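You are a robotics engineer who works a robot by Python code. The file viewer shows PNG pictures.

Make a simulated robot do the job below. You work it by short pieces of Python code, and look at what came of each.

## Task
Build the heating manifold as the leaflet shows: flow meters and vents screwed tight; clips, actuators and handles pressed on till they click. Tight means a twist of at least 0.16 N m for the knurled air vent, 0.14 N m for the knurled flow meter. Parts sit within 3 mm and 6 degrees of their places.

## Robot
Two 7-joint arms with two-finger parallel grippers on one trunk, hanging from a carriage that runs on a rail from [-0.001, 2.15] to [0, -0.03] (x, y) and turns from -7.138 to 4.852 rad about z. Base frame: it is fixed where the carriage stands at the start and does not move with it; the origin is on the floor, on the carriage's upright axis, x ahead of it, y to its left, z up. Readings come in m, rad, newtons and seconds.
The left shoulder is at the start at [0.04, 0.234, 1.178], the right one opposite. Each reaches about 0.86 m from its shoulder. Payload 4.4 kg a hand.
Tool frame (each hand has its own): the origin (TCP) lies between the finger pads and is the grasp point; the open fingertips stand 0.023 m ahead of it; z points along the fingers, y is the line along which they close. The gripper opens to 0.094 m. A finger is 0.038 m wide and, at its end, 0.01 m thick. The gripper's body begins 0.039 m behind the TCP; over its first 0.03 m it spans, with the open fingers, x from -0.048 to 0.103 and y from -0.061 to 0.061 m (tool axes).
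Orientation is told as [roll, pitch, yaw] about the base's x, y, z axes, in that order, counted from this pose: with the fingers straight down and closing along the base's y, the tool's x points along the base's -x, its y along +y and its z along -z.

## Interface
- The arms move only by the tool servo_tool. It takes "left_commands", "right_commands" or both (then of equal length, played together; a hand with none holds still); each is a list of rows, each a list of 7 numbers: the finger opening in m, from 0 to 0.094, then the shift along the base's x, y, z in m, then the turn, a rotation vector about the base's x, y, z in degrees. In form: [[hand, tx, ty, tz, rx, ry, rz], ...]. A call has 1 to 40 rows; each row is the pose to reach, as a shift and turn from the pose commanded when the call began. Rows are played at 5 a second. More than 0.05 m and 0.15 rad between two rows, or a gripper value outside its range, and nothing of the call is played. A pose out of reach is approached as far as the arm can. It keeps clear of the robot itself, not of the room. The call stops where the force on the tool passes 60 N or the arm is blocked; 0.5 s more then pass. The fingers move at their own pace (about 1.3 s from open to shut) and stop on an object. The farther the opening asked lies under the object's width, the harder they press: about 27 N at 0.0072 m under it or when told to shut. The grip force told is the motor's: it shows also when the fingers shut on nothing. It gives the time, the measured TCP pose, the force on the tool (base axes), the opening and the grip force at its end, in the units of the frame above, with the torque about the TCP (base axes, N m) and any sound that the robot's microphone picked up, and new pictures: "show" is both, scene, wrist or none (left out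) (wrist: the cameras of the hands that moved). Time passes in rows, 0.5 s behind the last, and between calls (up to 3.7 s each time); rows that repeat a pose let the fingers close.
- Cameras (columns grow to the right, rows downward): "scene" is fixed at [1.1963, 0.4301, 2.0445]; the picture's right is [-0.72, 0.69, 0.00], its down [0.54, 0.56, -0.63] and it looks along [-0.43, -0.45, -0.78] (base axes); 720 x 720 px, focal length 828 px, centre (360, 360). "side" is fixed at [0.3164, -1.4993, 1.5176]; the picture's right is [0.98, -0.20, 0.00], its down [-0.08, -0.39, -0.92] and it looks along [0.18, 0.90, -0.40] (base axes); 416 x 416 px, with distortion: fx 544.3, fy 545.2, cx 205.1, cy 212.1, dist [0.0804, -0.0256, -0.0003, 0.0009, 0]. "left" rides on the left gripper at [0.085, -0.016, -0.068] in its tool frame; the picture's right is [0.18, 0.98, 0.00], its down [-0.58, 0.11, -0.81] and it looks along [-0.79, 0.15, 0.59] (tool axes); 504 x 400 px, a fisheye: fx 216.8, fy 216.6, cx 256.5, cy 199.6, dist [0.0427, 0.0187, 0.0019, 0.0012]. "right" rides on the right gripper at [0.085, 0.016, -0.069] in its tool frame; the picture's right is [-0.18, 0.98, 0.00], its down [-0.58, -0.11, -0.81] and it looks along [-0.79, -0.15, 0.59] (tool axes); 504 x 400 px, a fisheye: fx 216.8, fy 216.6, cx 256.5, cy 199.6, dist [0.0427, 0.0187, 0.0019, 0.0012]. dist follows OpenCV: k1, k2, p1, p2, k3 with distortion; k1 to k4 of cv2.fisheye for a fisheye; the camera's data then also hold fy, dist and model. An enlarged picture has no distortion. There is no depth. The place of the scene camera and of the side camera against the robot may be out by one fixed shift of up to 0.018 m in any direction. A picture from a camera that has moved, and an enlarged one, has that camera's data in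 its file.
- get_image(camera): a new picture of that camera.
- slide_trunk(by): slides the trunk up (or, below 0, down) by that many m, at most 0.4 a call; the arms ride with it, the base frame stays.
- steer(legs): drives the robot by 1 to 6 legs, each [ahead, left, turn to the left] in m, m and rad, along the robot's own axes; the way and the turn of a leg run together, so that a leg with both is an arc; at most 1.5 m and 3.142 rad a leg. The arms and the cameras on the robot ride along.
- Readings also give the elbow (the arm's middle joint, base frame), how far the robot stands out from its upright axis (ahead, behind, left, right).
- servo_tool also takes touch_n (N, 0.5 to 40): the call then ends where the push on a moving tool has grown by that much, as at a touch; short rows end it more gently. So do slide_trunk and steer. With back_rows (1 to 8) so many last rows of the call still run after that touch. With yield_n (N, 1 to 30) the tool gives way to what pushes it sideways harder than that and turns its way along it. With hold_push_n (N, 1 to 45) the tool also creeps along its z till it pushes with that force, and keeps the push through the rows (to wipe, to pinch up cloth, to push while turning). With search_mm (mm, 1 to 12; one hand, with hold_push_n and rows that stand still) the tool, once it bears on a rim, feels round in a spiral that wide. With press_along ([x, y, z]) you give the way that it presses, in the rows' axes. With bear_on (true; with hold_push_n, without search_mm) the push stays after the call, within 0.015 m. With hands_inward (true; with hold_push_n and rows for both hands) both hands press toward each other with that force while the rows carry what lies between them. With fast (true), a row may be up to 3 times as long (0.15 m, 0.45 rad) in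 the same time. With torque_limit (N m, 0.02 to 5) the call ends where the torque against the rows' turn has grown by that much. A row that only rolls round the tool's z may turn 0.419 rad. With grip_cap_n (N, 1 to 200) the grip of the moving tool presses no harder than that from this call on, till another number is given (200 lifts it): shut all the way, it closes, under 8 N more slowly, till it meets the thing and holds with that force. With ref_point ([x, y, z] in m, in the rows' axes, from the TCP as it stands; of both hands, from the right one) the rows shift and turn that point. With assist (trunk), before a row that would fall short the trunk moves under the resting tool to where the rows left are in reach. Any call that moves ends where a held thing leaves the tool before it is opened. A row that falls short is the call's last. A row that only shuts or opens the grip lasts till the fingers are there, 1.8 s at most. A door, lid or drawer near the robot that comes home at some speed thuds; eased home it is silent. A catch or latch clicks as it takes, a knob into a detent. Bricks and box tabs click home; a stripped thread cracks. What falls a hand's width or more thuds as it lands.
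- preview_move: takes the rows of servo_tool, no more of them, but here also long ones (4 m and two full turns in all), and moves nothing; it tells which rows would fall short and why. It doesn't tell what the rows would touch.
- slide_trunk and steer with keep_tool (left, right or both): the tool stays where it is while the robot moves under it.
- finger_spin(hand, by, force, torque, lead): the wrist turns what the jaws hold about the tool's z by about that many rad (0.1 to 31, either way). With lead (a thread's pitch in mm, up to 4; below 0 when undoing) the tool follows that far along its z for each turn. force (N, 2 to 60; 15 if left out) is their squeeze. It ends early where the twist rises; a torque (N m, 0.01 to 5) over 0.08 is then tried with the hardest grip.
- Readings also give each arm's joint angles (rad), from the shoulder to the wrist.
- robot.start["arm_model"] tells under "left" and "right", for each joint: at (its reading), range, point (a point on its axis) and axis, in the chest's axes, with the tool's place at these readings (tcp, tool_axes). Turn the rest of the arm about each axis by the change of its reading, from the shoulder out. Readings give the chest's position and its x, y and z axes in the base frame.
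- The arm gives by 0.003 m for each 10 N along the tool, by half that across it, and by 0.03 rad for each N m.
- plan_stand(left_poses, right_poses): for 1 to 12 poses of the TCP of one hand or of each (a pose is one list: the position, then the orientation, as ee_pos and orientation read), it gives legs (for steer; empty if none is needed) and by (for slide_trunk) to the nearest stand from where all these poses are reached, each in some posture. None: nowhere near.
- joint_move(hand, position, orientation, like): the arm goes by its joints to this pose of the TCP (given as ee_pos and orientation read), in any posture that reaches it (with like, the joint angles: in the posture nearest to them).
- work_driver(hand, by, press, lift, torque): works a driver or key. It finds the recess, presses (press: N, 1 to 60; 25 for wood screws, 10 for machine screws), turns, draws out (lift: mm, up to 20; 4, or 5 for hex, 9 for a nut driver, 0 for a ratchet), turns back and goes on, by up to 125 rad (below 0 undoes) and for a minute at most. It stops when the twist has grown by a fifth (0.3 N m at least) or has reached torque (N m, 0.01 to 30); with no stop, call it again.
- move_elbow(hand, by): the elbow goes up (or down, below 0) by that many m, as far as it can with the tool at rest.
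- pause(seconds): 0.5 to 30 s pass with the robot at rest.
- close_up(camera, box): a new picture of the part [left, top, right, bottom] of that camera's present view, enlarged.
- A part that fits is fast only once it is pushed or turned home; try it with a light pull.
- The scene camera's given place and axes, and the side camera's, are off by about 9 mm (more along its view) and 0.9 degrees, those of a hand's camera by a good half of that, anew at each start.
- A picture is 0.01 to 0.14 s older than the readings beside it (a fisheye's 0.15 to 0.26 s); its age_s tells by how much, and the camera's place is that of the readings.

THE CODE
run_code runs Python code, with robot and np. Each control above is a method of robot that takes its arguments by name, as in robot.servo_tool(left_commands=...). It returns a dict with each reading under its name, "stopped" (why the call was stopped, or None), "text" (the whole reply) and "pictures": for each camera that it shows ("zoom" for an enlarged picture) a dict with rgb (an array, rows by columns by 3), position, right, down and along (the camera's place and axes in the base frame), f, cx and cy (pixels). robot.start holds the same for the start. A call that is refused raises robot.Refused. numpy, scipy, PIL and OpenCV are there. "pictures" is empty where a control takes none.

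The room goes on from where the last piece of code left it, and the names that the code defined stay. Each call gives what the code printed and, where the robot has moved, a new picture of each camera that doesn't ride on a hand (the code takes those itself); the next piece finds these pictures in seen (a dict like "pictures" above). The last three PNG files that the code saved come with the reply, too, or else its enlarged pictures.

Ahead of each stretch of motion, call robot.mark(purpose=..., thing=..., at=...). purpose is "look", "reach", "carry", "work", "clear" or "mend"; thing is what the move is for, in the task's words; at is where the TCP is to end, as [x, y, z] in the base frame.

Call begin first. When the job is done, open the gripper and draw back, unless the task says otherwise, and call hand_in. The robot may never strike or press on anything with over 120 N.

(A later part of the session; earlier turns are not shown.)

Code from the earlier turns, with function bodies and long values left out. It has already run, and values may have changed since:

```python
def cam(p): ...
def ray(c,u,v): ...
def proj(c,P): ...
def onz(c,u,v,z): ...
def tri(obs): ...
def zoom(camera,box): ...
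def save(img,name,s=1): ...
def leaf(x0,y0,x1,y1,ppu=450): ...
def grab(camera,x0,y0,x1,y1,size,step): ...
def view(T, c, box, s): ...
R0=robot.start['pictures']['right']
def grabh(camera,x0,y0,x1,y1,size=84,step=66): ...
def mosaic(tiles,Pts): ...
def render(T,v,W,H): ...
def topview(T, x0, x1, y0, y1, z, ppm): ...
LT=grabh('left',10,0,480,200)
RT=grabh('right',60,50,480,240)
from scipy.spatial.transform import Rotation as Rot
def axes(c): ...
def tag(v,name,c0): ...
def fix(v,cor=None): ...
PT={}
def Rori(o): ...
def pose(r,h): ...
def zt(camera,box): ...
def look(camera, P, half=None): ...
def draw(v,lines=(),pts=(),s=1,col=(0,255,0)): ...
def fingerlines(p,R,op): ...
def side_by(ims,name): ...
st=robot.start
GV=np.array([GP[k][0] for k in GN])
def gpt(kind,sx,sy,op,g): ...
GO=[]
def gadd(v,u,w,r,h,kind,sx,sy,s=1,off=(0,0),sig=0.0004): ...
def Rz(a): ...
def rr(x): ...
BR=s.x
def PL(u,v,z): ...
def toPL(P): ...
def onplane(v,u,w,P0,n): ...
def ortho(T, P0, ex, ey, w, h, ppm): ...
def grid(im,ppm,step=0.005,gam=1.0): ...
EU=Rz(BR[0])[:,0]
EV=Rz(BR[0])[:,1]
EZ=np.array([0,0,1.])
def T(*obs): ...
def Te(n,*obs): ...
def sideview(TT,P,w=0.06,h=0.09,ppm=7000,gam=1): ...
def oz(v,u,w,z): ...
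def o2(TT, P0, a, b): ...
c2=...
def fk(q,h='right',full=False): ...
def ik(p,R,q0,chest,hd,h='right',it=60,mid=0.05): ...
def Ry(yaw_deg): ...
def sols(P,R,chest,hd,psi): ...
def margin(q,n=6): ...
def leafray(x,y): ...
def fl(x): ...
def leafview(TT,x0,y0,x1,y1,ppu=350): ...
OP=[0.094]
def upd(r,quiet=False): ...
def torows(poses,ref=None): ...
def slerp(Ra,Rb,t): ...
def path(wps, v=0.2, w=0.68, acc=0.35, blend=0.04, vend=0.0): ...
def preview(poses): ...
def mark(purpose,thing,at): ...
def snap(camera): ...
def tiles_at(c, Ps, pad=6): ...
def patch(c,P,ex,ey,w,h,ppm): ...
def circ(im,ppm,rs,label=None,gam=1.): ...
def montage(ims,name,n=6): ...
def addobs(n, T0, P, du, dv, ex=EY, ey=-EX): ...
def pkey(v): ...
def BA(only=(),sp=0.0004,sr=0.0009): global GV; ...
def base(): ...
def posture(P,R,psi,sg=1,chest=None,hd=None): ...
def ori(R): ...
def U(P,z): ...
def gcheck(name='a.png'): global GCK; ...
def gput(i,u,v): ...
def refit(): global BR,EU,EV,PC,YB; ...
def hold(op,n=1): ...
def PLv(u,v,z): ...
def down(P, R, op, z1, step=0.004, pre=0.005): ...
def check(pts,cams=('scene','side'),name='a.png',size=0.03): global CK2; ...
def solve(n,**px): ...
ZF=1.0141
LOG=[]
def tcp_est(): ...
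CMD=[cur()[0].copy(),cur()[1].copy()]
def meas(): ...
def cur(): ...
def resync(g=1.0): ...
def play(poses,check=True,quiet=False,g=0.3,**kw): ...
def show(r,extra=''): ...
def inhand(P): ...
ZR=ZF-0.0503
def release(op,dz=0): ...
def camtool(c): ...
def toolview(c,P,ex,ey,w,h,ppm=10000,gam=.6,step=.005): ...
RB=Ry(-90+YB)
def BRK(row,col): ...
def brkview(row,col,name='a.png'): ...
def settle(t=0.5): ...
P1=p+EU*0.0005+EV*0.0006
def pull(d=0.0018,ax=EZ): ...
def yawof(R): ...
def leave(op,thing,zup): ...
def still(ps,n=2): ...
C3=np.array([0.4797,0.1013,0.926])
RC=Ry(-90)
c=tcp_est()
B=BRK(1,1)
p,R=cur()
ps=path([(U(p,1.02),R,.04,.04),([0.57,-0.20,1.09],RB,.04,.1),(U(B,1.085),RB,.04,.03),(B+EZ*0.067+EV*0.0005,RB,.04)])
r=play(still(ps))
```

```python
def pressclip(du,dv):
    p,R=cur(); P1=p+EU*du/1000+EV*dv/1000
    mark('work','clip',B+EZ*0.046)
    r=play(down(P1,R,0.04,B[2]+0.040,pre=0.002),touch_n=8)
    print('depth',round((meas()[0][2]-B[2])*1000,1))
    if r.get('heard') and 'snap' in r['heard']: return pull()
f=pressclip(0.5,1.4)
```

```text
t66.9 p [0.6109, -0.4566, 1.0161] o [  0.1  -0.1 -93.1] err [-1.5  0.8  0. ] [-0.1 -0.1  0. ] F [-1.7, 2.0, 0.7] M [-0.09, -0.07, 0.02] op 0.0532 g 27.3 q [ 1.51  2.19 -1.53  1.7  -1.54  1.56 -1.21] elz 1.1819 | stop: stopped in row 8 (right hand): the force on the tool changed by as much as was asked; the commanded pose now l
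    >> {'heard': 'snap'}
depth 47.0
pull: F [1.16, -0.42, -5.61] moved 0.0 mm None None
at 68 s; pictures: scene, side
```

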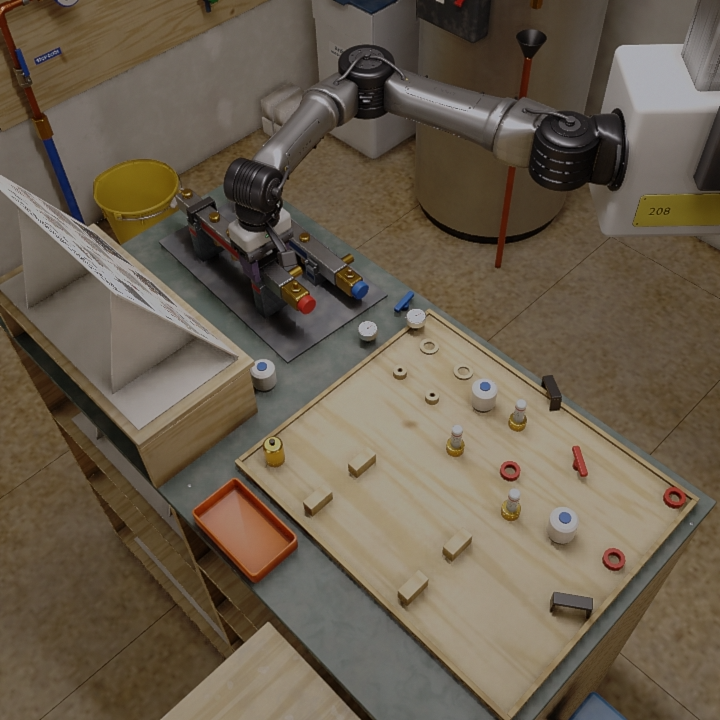

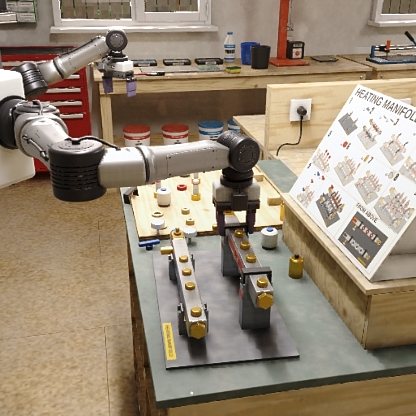

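```python
p,R=leave(0.068,'clip',1.07)
C4=np.array([0.6948,0.2806,0.926]); RC=Ry(-145)
mark('reach','clip',C4)
ps=path([(U(p,1.07),R,.07,.03),([0.64,-0.15,1.06],Ry(-110),.07,.12),(U(C4,1.0),RC,.07,.04),(C4,RC,.07)])
r=play(ps+[(C4,RC,0.04)]); print(r['right_elbow'],r['chest position'])
c=tcp_est(); save(toolview(c,[0.0085,0,0.023],[0,1,0],[0,0,1],0.08,0.06),'b.png')
assert 0.051<r['right_opening']<0.056
B=BRK(0,-1); p,R=cur()
mark('carry','clip',B+EZ*0.046)
ps=path([(U(p,1.02),R,.04,.04),([0.56,-0.15,1.06],Ry(-110),.04,.12),([0.50,-0.40,1.05],RB,.04,.1),(U(B,1.04),RB,.04,.03),(B+EZ*0.067+EV*0.0008+EU*0.0003,RB,.04)])
print(len(ps)); r=play(still(ps)); brkview(0,-1)
```

```text
t74.4 p [0.6939, 0.2812, 0.9267] o [   0.3   -0.1 -145.1] err [-0.9  0.6  0.7] [-0.3 -0.1 -0.1] F [1.0, -0.3, 0.0] M [-0.05, -0.05, 0.01] op 0.0533 g 26.5 q [ 1.38  0.41 -1.38  0.76 -1.77  1.52  0.52] elz 1.1081 | stop: 
[0.5265, 0.0032, 1.1081] [-0.0002, -0.028, 1.1713]
31
t81.1 p [0.4807, -0.6533, 0.9857] o [ -0.2  -0.3 -93.5] err [-0.3 -1.4 -0.1] [-0.3  0.2 -0.3] F [-0.4, -0.7, 0.7] M [0.0, -0.02, 0.01] op 0.0532 g 27.1 q [ 1.62  2.5  -1.62  1.45 -1.61  1.55 -1.77] elz 1.1577 | stop: 
    >> {'left_mean force': [0.38, 0.39, 0.04], 'right_mean force': [0.09, 0.16, -0.25]}
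cam-tcp [ -61.  -112.1  987. ] read [ -60.1 -111.4  985.7] cmd [ -60.  -110.4  985.8] bracket [ -60.2 -110.8  918.8]
at 81 s; pictures: scene, side, b.png, a.png
```

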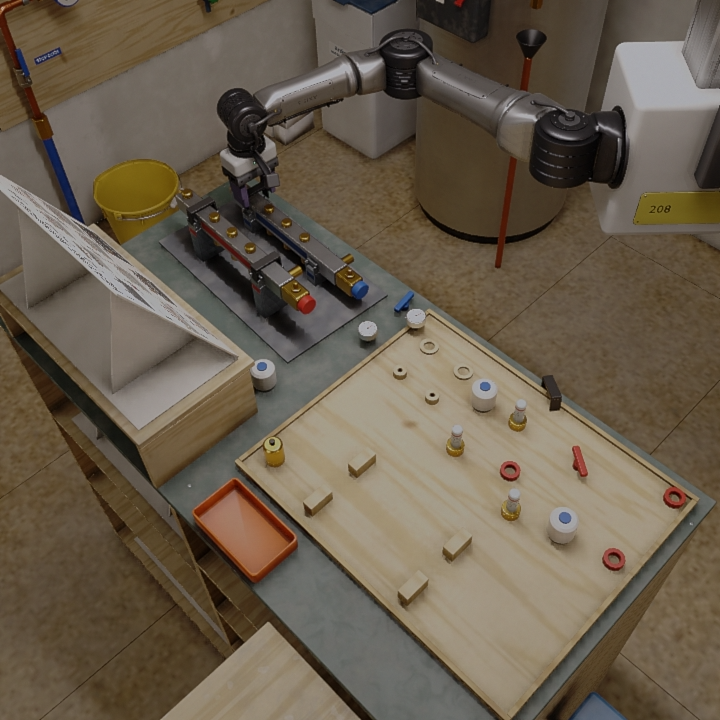

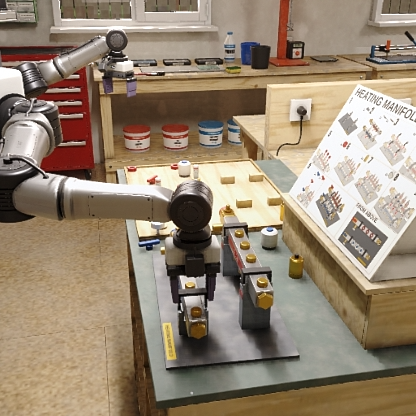

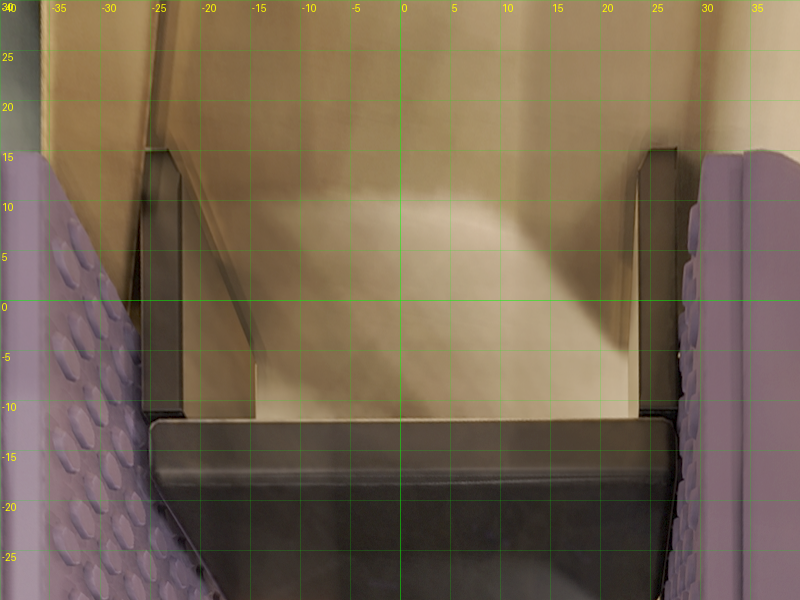

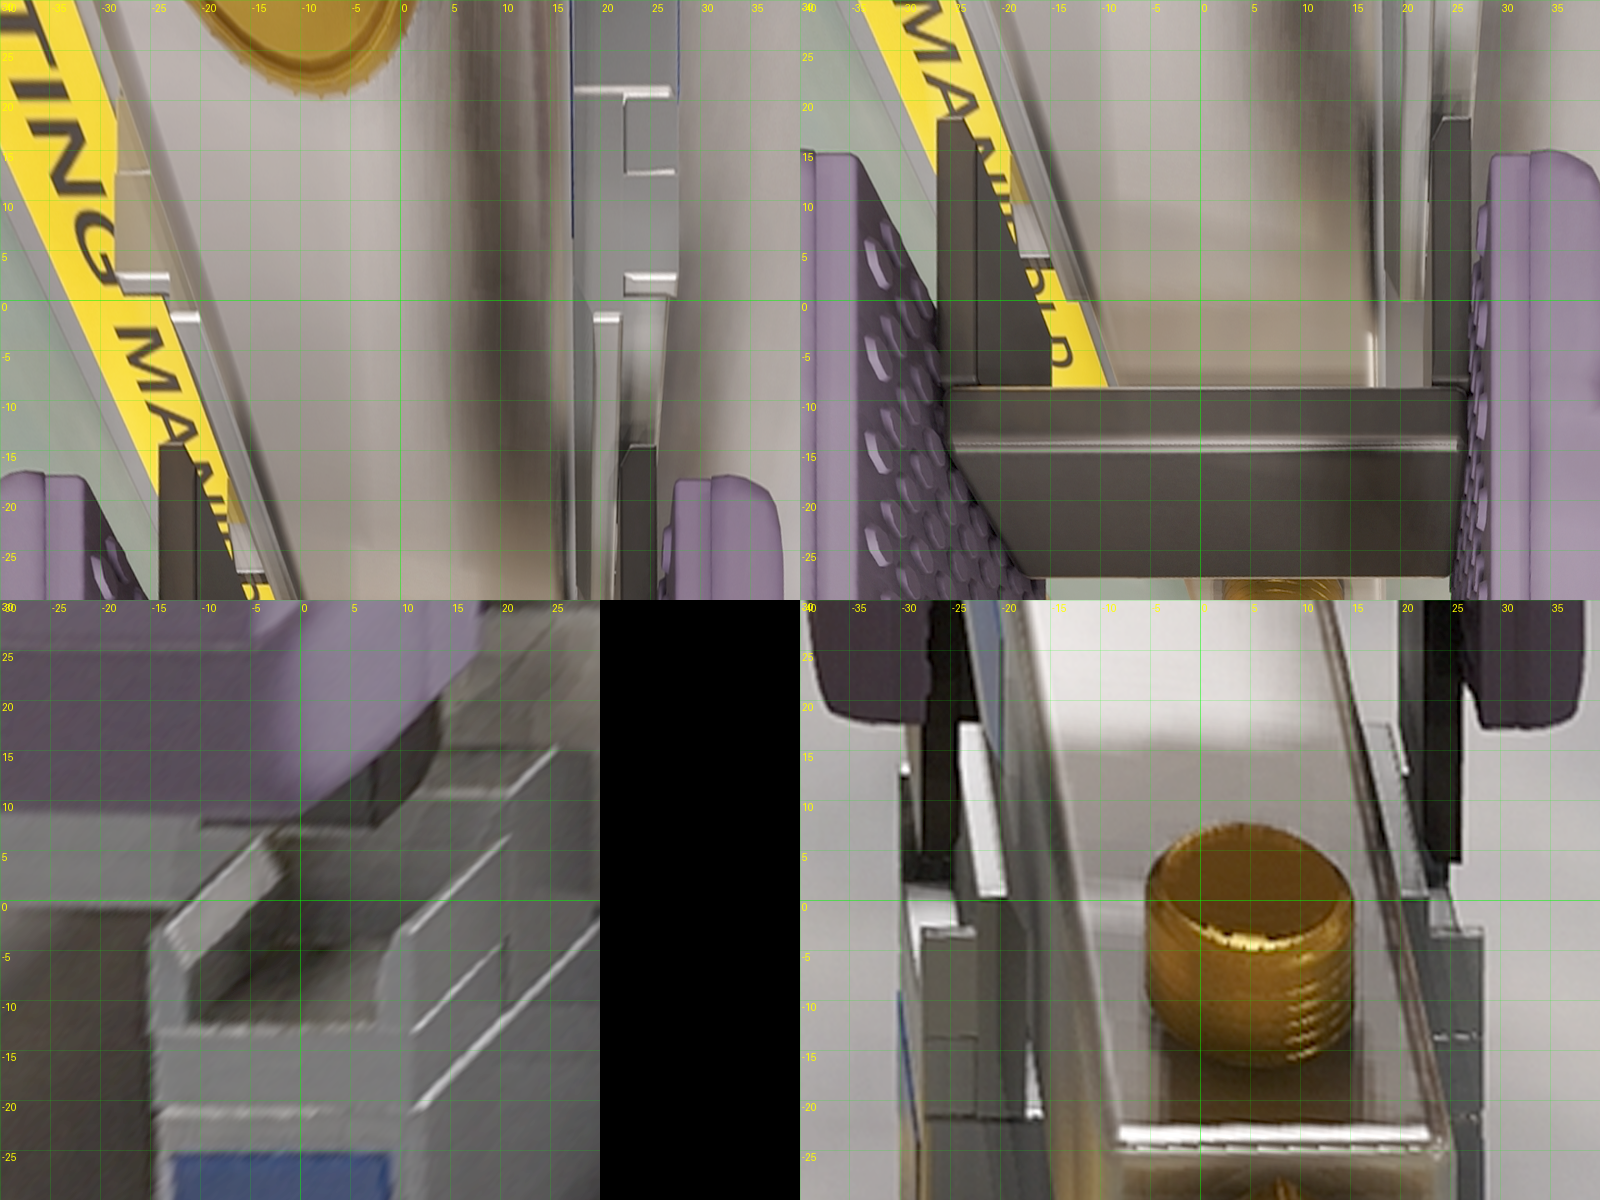

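```python
def pressclip(du,dv,zend=0.040,pre=0.002):
    p,R=cur(); P1=p+EU*du/1000+EV*dv/1000
    mark('work','clip',B+EZ*(zend+.006))
    r=play(down(P1,R,0.04,B[2]+zend,pre=pre),touch_n=8)
    print('depth',round((meas()[0][2]-B[2])*1000,1))
    if r.get('heard') and 'snap' in r['heard']: return pull()
f=pressclip(0.35,2.0,0.0435,pre=0.0)
```

```text
t83.1 p [0.4808, -0.6486, 0.9701] o [  0.1   0.  -93.5] err [-0.6  1.7  0. ] [ 0.1 -0.1 -0.2] F [-0.9, -0.6, -0.7] M [0.13, -0.15, 0.01] op 0.0532 g 26.9 q [ 1.64  2.5  -1.66  1.45 -1.62  1.51 -1.76] elz 1.1519 | stop: stopped in row 7 (right hand): the force on the tool changed by as much as was asked; the commanded pose now l
    >> {'heard': 'snap'}
depth 51.3
pull: F [0.9, -1.87, -5.95] moved 0.0 mm None None
at 84 s; pictures: scene, side
```

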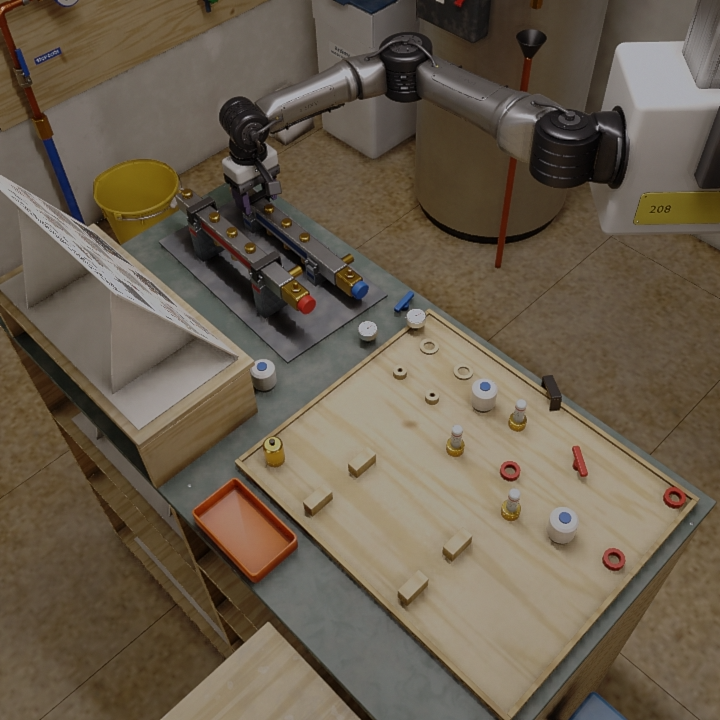

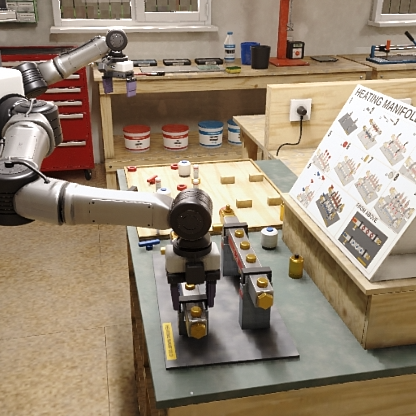

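```python
p,R=leave(0.068,'clip',1.07)
r=robot.slide_trunk(by=0.10); upd(r,True); show(r); print(r['chest position'],r['left_ee_pos'])
CMD[0][2]+=0.10; print(meas()[0]-CMD[0]); resync(0.7)
A_,B_,C_=c2
e_=(C_-B_)/np.linalg.norm(C_-B_); s_=(B_-A_); s_-=e_*(s_@e_); s_/=np.linalg.norm(s_); n_=np.cross(s_,e_)
C2=(A_+C_)/2+n_*0.006
RC=np.stack([-s_,e_,-n_],1); print(np.linalg.det(RC),yawof(RC),C2)
p,R=cur()
ps=path([([0.54,-0.35,1.07],R,.07,.1),([0.53,-0.08,1.04],Ry(-60),.07,.08),(C2+n_*0.06,RC,.07,.03),(C2,RC,.07)])
print(len(ps),preview(ps))
check({'clip':(BRK(0,-1)+EZ*0.0405,[.0085,.027]),'clip1':(BRK(1,-1)+EZ*0.0405,[.0085,.027]),'clip2':(BRK(1,1)+EZ*0.0405,[.0085,.027])},size=0.06)
```

```text
t86.2 p [0.482, -0.6504, 1.0696] o [  0.2   0.  -93.4]  F [-0.6, 0.7, 0.7] M [0.01, -0.01, -0.01] op 0.0683 g 0.0 q [ 1.63  2.5  -1.66  1.45 -1.61  1.51 -1.76] elz 1.2538 | stop: 
[-0.0002, -0.0264, 1.2707] [0.4245, 0.4535, 1.2373]
[ 0.00063491 -0.00008098 -0.0005    ]
1.0 -37.11547851562386 [0.4138712  0.03148138 0.92141936]
24 every row is in reach
at 86 s; pictures: scene, side, a.png
```

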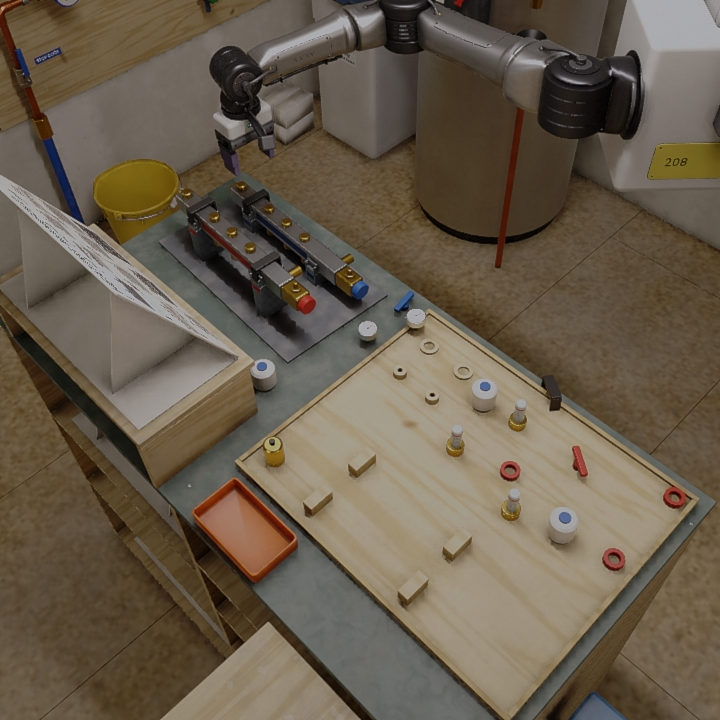

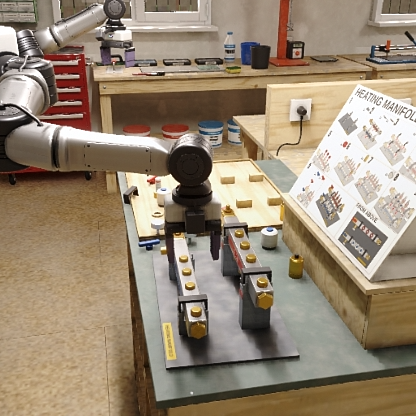

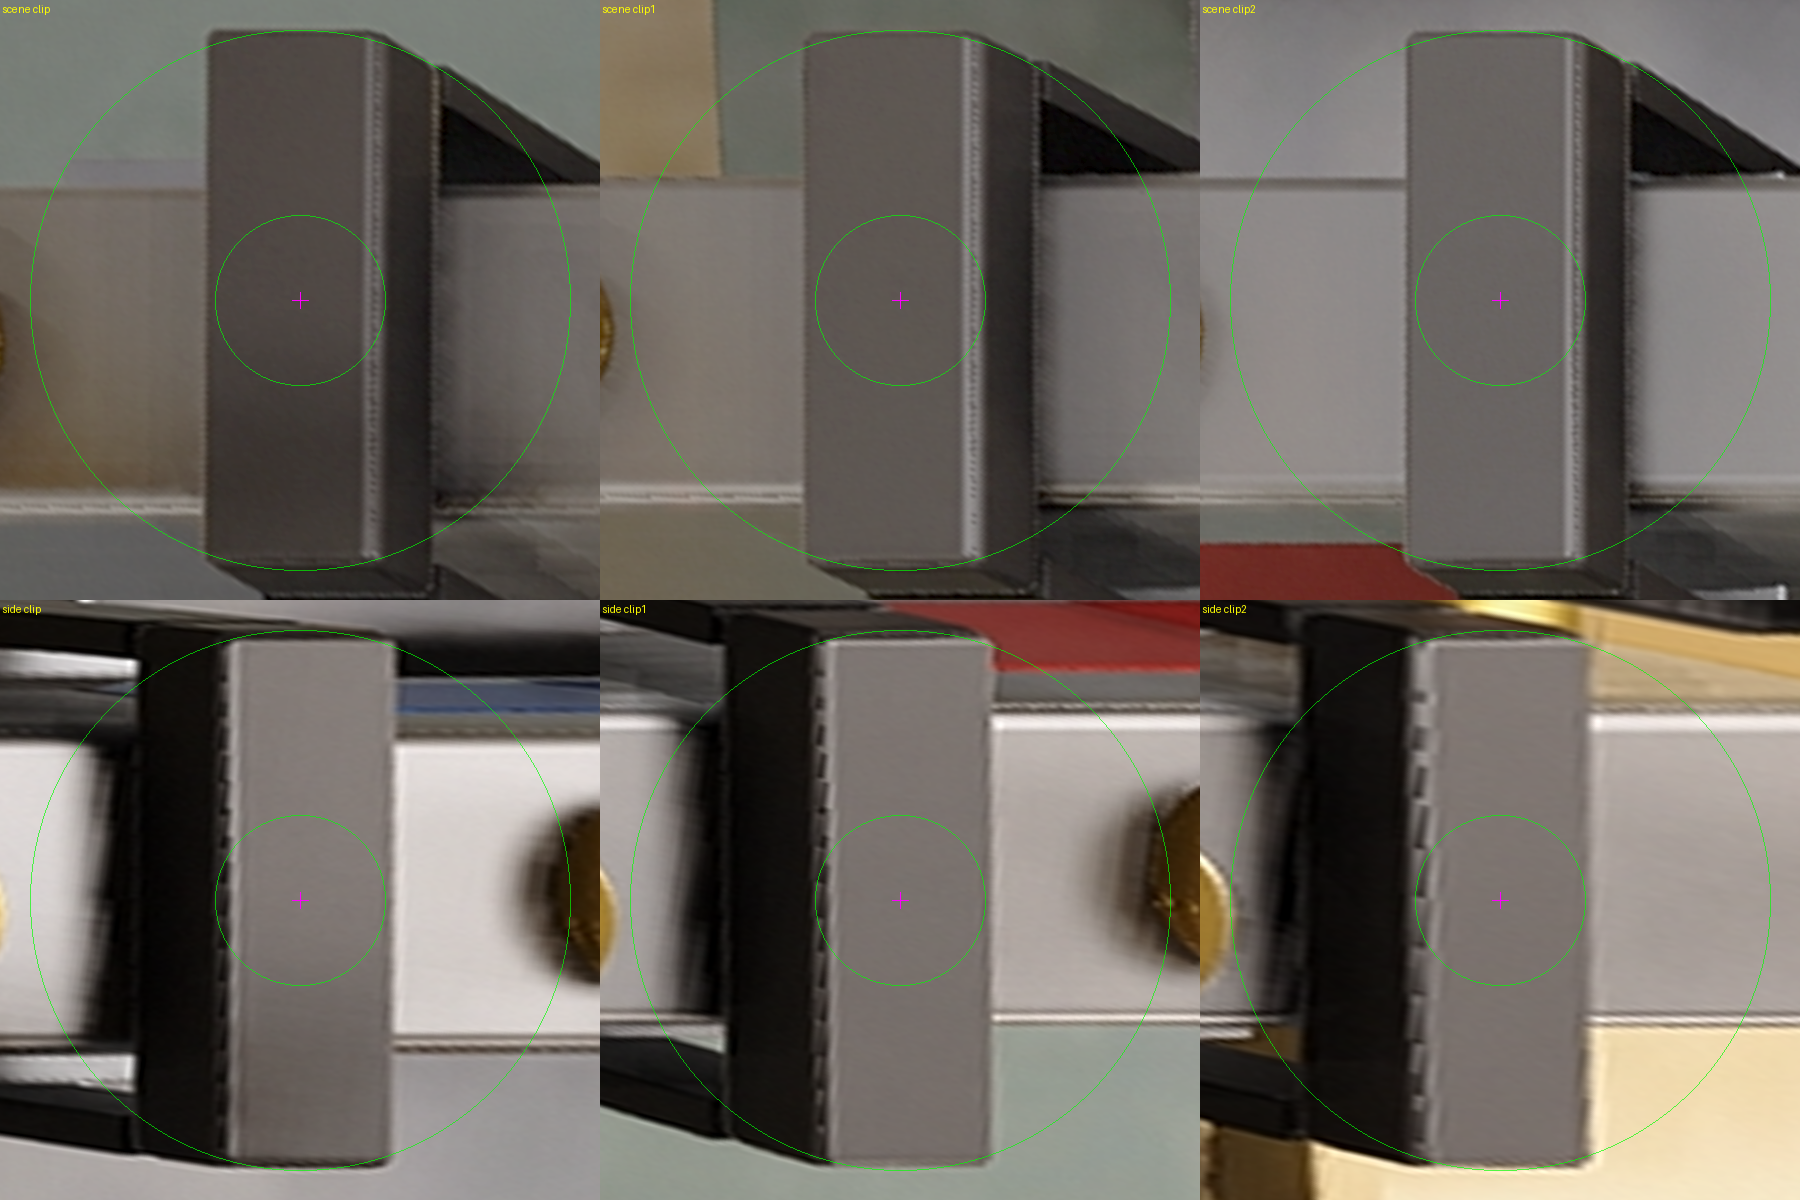

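```python
C2=(A_+C_)/2+n_*0.008
mark('reach','clip',C2)
ps=path([([0.54,-0.35,1.07],R,.07,.1),([0.53,-0.08,1.04],Ry(-60),.07,.08),(C2+n_*0.06,RC,.07,.03),(C2,RC,.07)])
r=play(ps+[(C2,RC,0.04)]*2); print(r['right_elbow'],r['chest position'])
c=tcp_est(); save(toolview(c,[0.0085,0,0.023],[0,1,0],[0,0,1],0.08,0.06),'b.png')
assert 0.051<r['right_opening']<0.056
B=BRK(0,1); p,R=cur()
mark('carry','clip',B+EZ*0.048)
ps=path([(p+n_*0.075,R,.04,.03),([0.52,-0.08,1.03],Ry(-65),.04,.08),([0.52,-0.32,1.04],RB,.04,.08),(U(B,1.04),RB,.04,.03),(B+EZ*0.070+EV*0.0012+EU*0.0003,RB,.04)])
print(len(ps)); r=play(still(ps)); brkview(0,1)
```

```text
t92.4 p [0.4127, 0.0318, 0.9229] o [ 10.3  -0.1 -37.1] err [-1.   0.6 -0.5] [-0.1  0.1  0.1] F [-0.5, -0.6, 0.0] M [0.03, 0.06, -0.01] op 0.0531 g 27.5 q [ 1.37  1.06 -2.07  2.37 -2.35  1.16 -0.18] elz 1.2197 | stop: 
    >> {'left_mean force': [0.23, 0.31, -0.13], 'right_mean force': [0.18, -0.25, 0.09]}
[0.5579, -0.2407, 1.2197] [-0.0004, -0.0264, 1.2736]
20
t96.9 p [0.4928, -0.451, 0.9899] o [ -0.1  -0.2 -92.9] err [0.7 0.1 1.1] [-0.2  0.1  0.3] F [-0.6, -0.8, -1.5] M [0.03, 0.05, 0.0] op 0.0531 g 27.3 q [ 1.52  2.42 -1.94  2.   -1.72  1.19 -1.12] elz 1.2775 | stop: 
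    >> {'left_mean force': [0.34, -0.07, -0.26], 'right_mean force': [-0.12, 0.24, -0.49]}
cam-tcp [-59.8  89.8 989.9] read [-59.2  91.3 989.9] cmd [-59.7  91.1 989.2] bracket [-60.2  89.9 918.8]
at 97 s; pictures: scene, side, b.png, a.png
```

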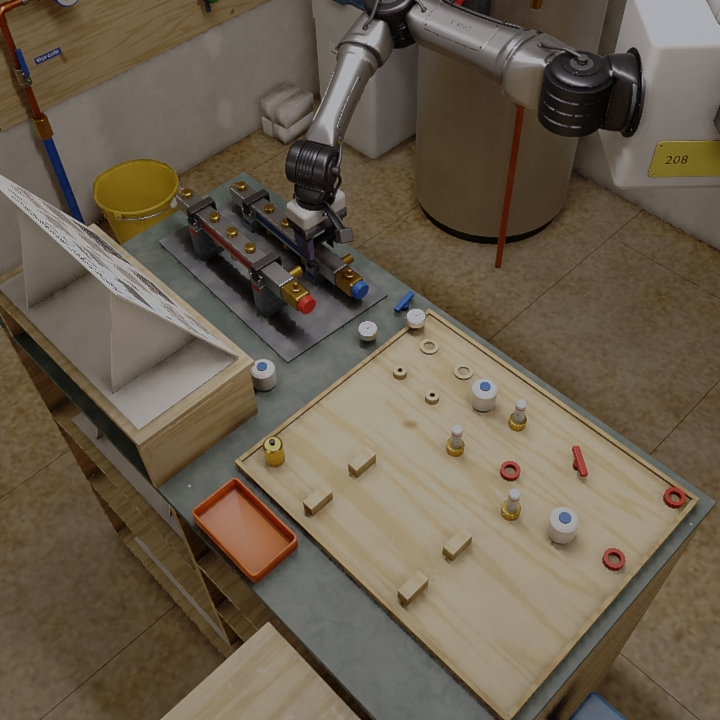

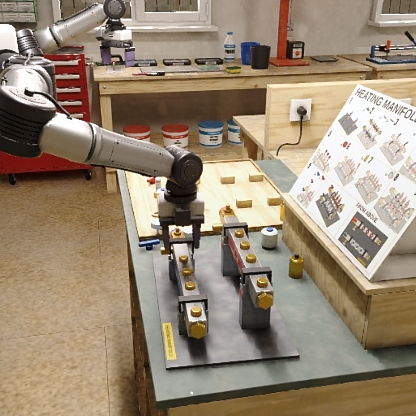

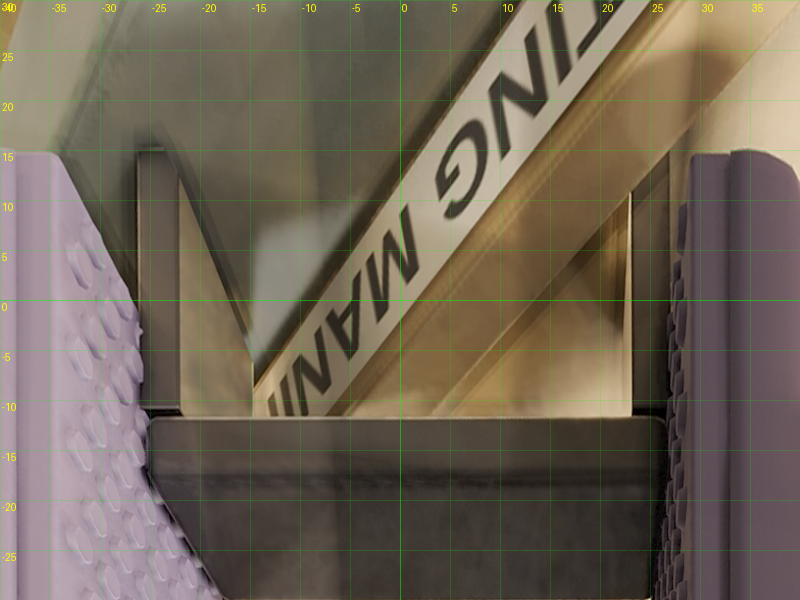

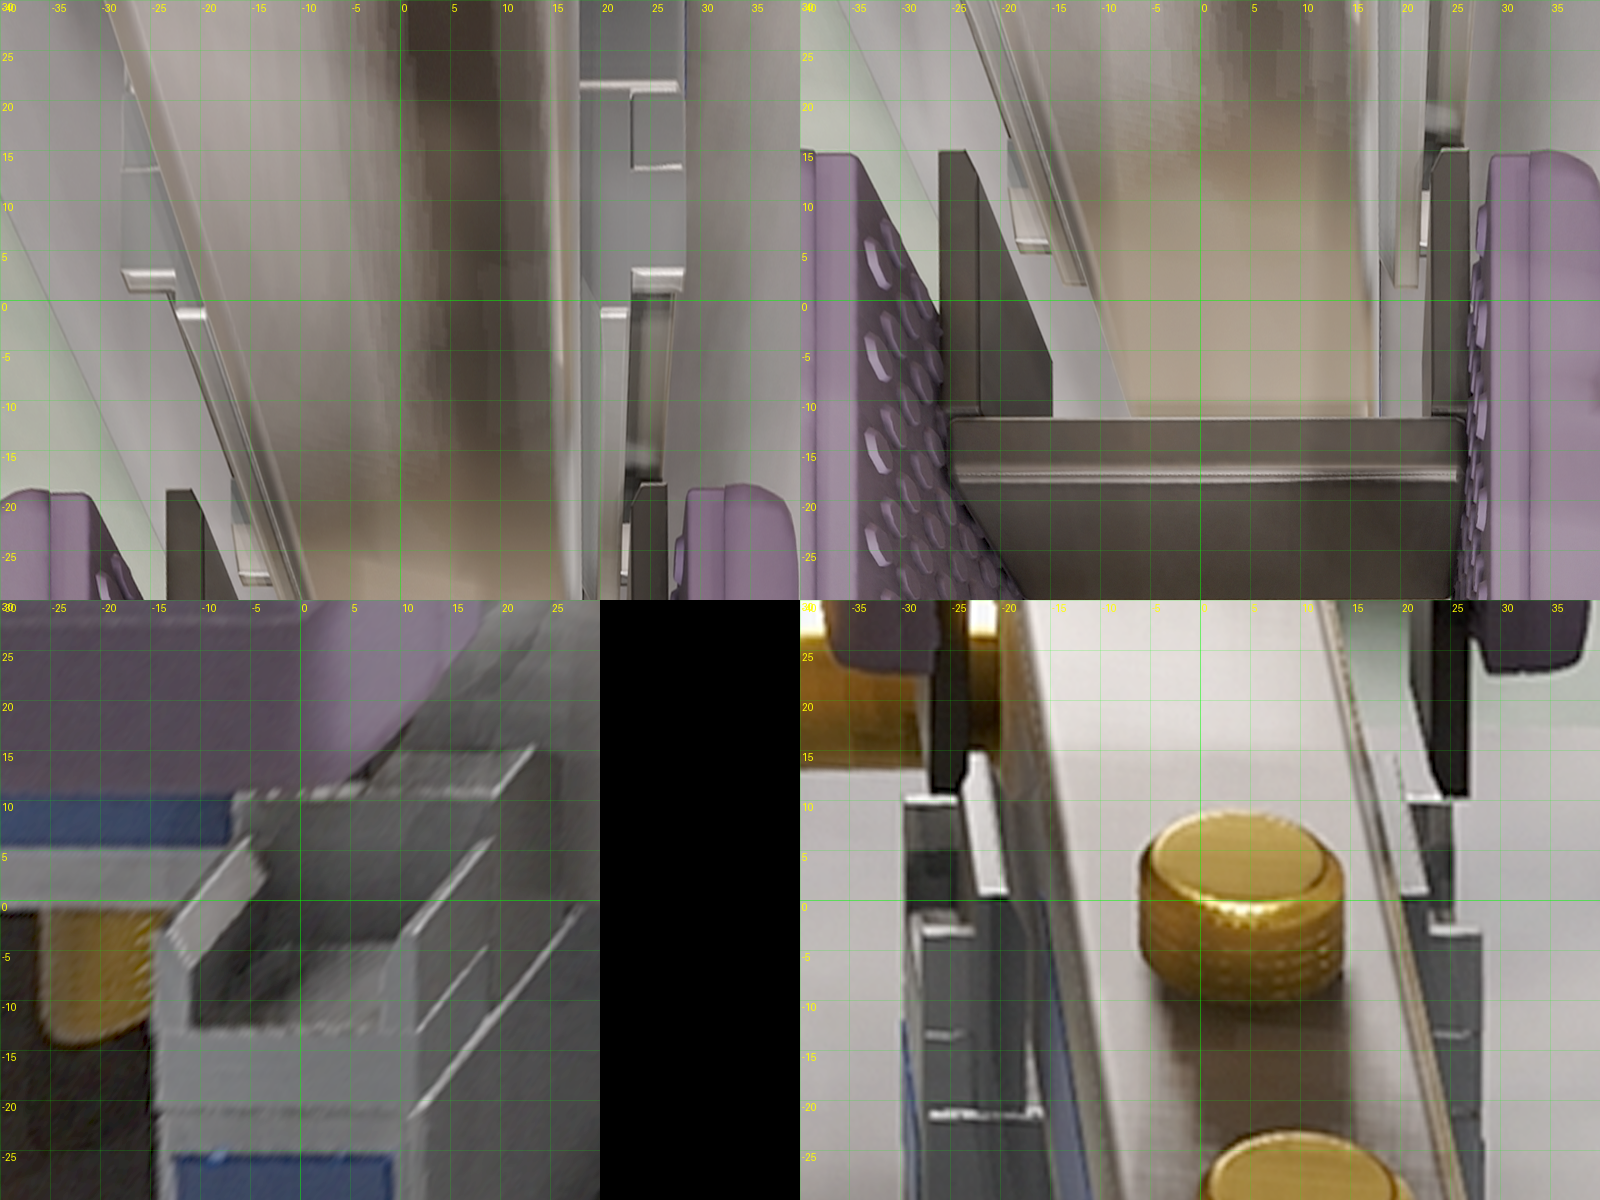

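```python
f=pressclip(-0.3,1.3,0.041)
```

```text
t99.1 p [0.4919, -0.4507, 0.9675] o [  0.2  -0.1 -92.9] err [-0.2 -0.9  0. ] [ 0.  -0.2  0.1] F [-1.6, 0.3, 0.0] M [0.03, -0.01, 0.01] op 0.0531 g 26.9 q [ 1.54  2.4  -2.01  1.98 -1.75  1.13 -1.1 ] elz 1.2713 | stop: stopped in row 8 (right hand): the force on the tool changed by as much as was asked; the commanded pose now l
    >> {'heard': 'snap'}
depth 48.7
pull: F [2.51, 0.18, -5.87] moved 0.1 mm None None
at 100 s; pictures: scene, side
```

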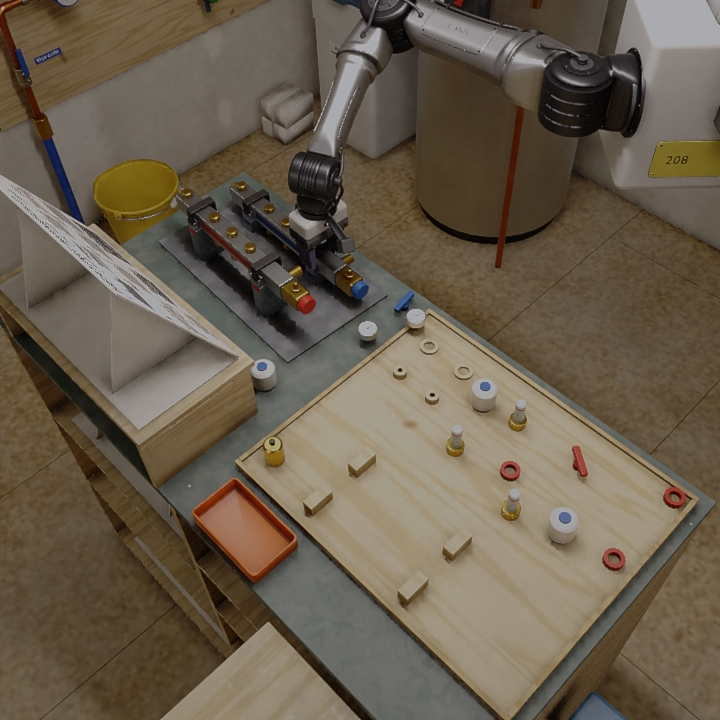

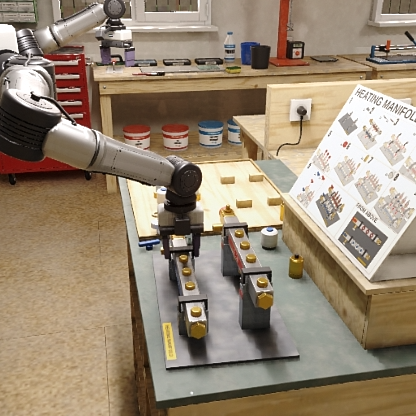

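```python
S_=[(l[1].T@(l[2]-l[0]),l[1].T@l[3]) for l in LOG]+[(pose(st,'right')[1].T@(R0['position']-pose(st,'right')[0]),pose(st,'right')[1].T@axes(R0))]
keep=[];
for a in S_:
    if not any(np.allclose(a[0],b[0],atol=1.5e-4) for b in keep): keep.append(a)
print(len(keep),np.mean([a[0] for a in keep],0),np.std([a[0] for a in keep],0))
CAMP=np.mean([a[0] for a in keep],0); CAMR=Rot.from_matrix([a[1] for a in keep]).mean().as_matrix(); print(CAMR)
def ct(v):
    R=v['R0']@CAMR.T; return v['position']-R@CAMP,R
Mi=np.diag([1,-1,1.]); 
def ctl(v):
    R=v['R0']@(Mi@CAMR@np.diag([-1,1,1.])).T; return v['position']-R@(Mi@CAMP),R
for i,o in enumerate(GO):
    if o[0]['cam']=='right': GO[i]=o[:3]+ct(o[0])+o[5:]
    if o[0]['cam']=='left': GO[i]=o[:3]+ctl(o[0])+o[5:]
ims=[];FC=[]
for TT,f_,op in((RT,ct,st['right_opening']),(LT,ctl,st['left_opening'])):
    p,R=f_(TT[0])
    for sx in(1,-1):
        for sy in(-1,1):
            P=p+R@gpt('t',sx,sy,op,GV); ims.append(circ(ortho(TT,P,R[:,1],R[:,0],0.012,0.012,25000),25000,[.001],'%d %d'%(sx,sy),gam=.6)); FC.append((TT[0],P,R,p,op,sx,sy))
montage(ims,'a.png',4)
```

```text
14 [ 0.08469053  0.0152923  -0.0676464 ] [0.00072154 0.0008968  0.00065926]
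[[-0.18476279 -0.5809024  -0.79272638]
 [ 0.98278314 -0.1093146  -0.1489551 ]
 [-0.00012819 -0.80659948  0.59109835]]
at 100 s; pictures: a.png
```

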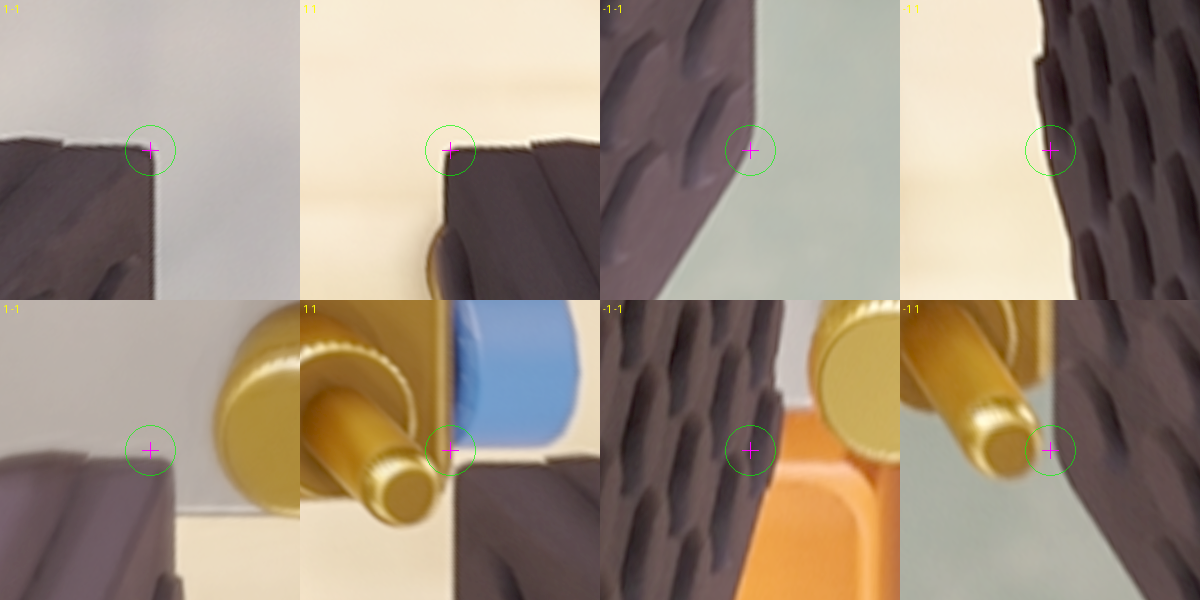

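```python
def disc(c,z,rs,x=0,y=0,size=0.05,label=None,gam=.8):
    # tool-frame view of the plane z, right=+y, up=+x
    p,R=camtool(c); im,_=patch(c,p+R@np.array([x,y,z]),R[:,1],R[:,0],size,size,10000)
    return circ(grid(im,10000,gam=gam),10000,rs,None)
p,R=leave(0.068,'clip',1.04)
M1=U(PT['m1'],0.9175); RC=Ry(-90)
mark('reach','flow meter',M1)
ps=path([(U(p,1.04),R,.068,.03),([0.56,-0.22,1.04],RC,.055,.1),(U(M1,1.005),RC,.046,.025),(M1,RC,.046)])
r=play(ps+[(M1,RC,0.015)]*2)
c=tcp_est(); zg=np.mean([meas()[0][2],camtool(c)[0][2],cur()[0][2]]); print(zg)
montage([disc(c,zg-0.8872,[.0143]),disc(c,zg-0.8872-.018,[.0143,.0083]),toolview(c,[0,0,0.005],[0,1,0],[0,0,1],0.05,0.07,gam=.8)],'a.png')
```

```text
t105.9 p [0.6086, -0.0117, 0.9167] o [ -0.2  -0.3 -90. ] err [ 0.4 -0.4 -0.8] [-0.3  0.2  0. ] F [-0.8, 0.4, -0.2] M [0.0, -0.02, 0.01] op 0.0281 g 27.2 q [ 1.32  1.21 -1.84  1.81 -1.79  1.11 -0.12] elz 1.2313 | stop: 
    >> {'left_mean force': [-0.02, -0.21, 0.08], 'right_mean force': [0.18, -0.06, -0.32]}
0.9171488183960562
at 106 s; pictures: scene, side, a.png
```

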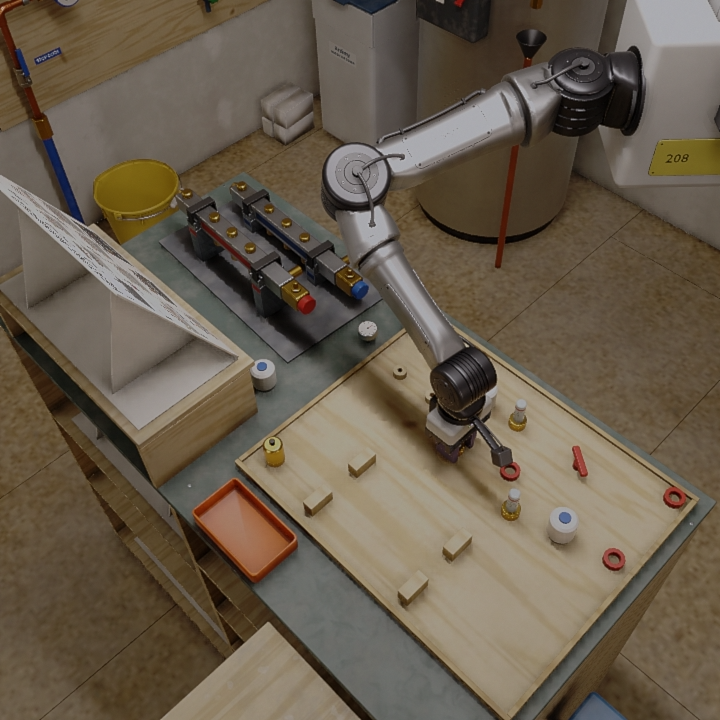

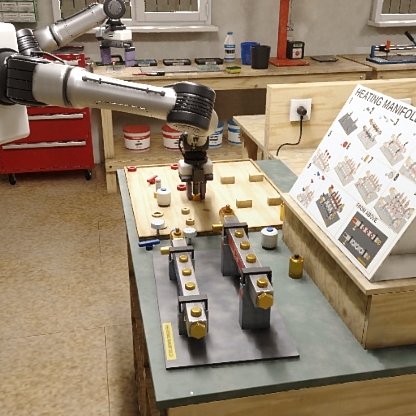

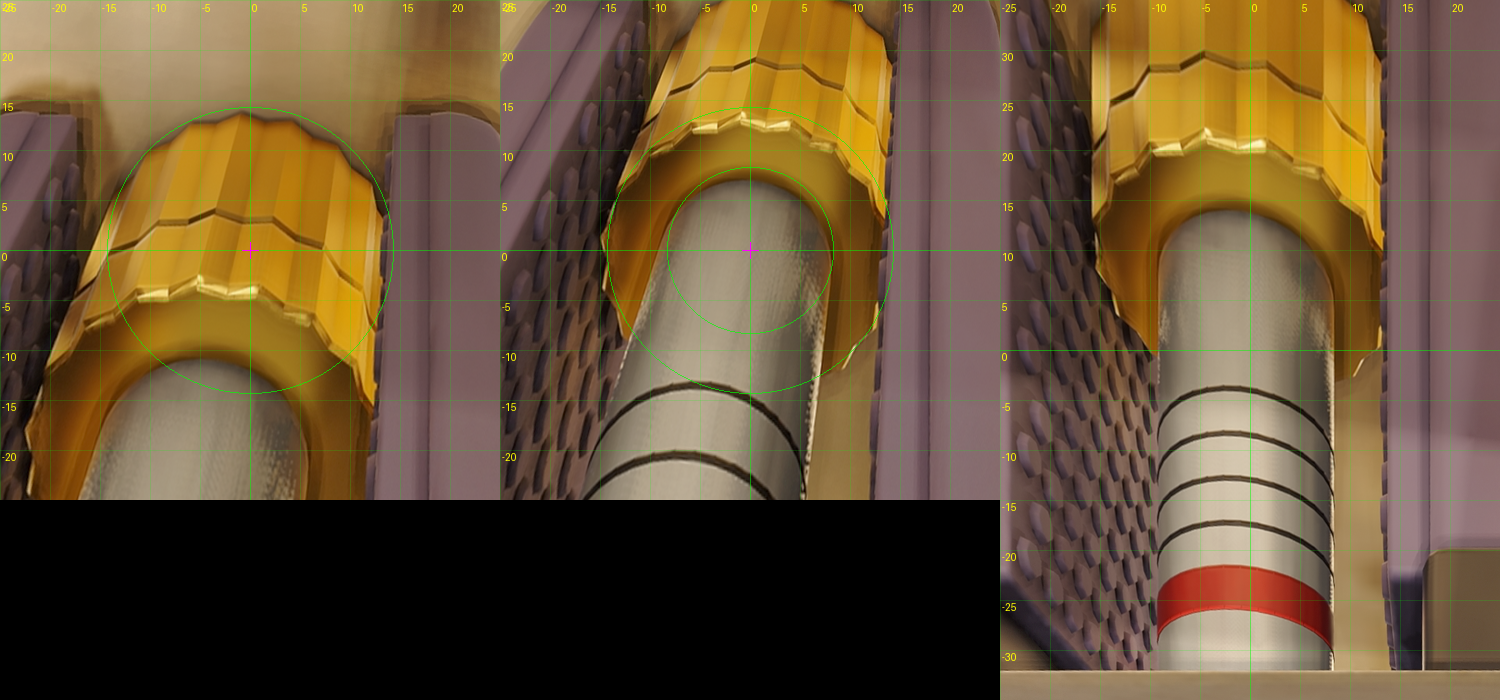

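```python
def STUD(row,k): # k: 0 vent, 1..3
    return PL(BR[1+row],BR[3]+(-.145,-.055,0,.055)[k],(ZR-(0.001 if k else 0),ZF)[row])
def tcp():
    c=tcp_est(); return c,(meas()[0]+camtool(c)[0]+2*cur()[0])/4
def studview(S,zin,rin,rs=(.0083,.0103),name='a.png'):
    c,p=tcp(); dz=p[2]-S[2]; print('tcp',np.round(toPL(p)*1000,1),'target',np.round(toPL(S)*1000,1),'dz',round(dz*1000,1))
    ims=[disc(c,dz,rs),disc(c,zin,rin)]
    for cn in('scene','side'):
        cc=snap(cn); d=S-fix(cc)['position']; d[2]=0; d/=np.linalg.norm(d); ex=np.cross(d,EZ)
        ims.append(grid(patch(cc,S+EZ*0.012,ex,EZ,0.04,0.05,10000)[0],10000,gam=.6 if cn=='scene' else .9)); print(cn,'right is (u,v)',round(ex@EU,2),round(ex@EV,2))
    montage(ims,name,4)
S=STUD(1,1); ZIN=zg-0.8872; p,R=cur()
mark('carry','flow meter',S+EZ*(ZIN-0.011))
ps=path([(U(p,1.03),R,.015,.04),([0.57,-0.28,1.09],RB,.015,.1),(U(S,1.09),RB,.015,.02),(S+EZ*(ZIN+0.018)+EV*0.001+EU*0.0005,RB,.015)])
r=play(still(ps)); studview(S,ZIN,[.0143])
```

```text
t110.8 p [0.6039, -0.6142, 1.0613] o [ -0.1  -0.1 -93.2] err [ 0.2 -1.2 -0.7] [-0.1  0.1 -0. ] F [0.7, 0.1, -0.2] M [0.02, 0.0, 0.0] op 0.0281 g 26.6 q [ 1.62  2.19 -1.72  1.22 -1.56  1.46 -1.69] elz 1.262 | stop: 
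    >> {'left_mean force': [-0.27, -0.29, -0.15], 'right_mean force': [-0.13, 0.17, -0.9]}
tcp [  61.   -65.  1061.9] target [  60.   -65.4 1014.1] dz 47.8
scene right is (u,v) -0.89 0.45
side right is (u,v) 0.97 -0.24
at 111 s; pictures: scene, side, a.png
```

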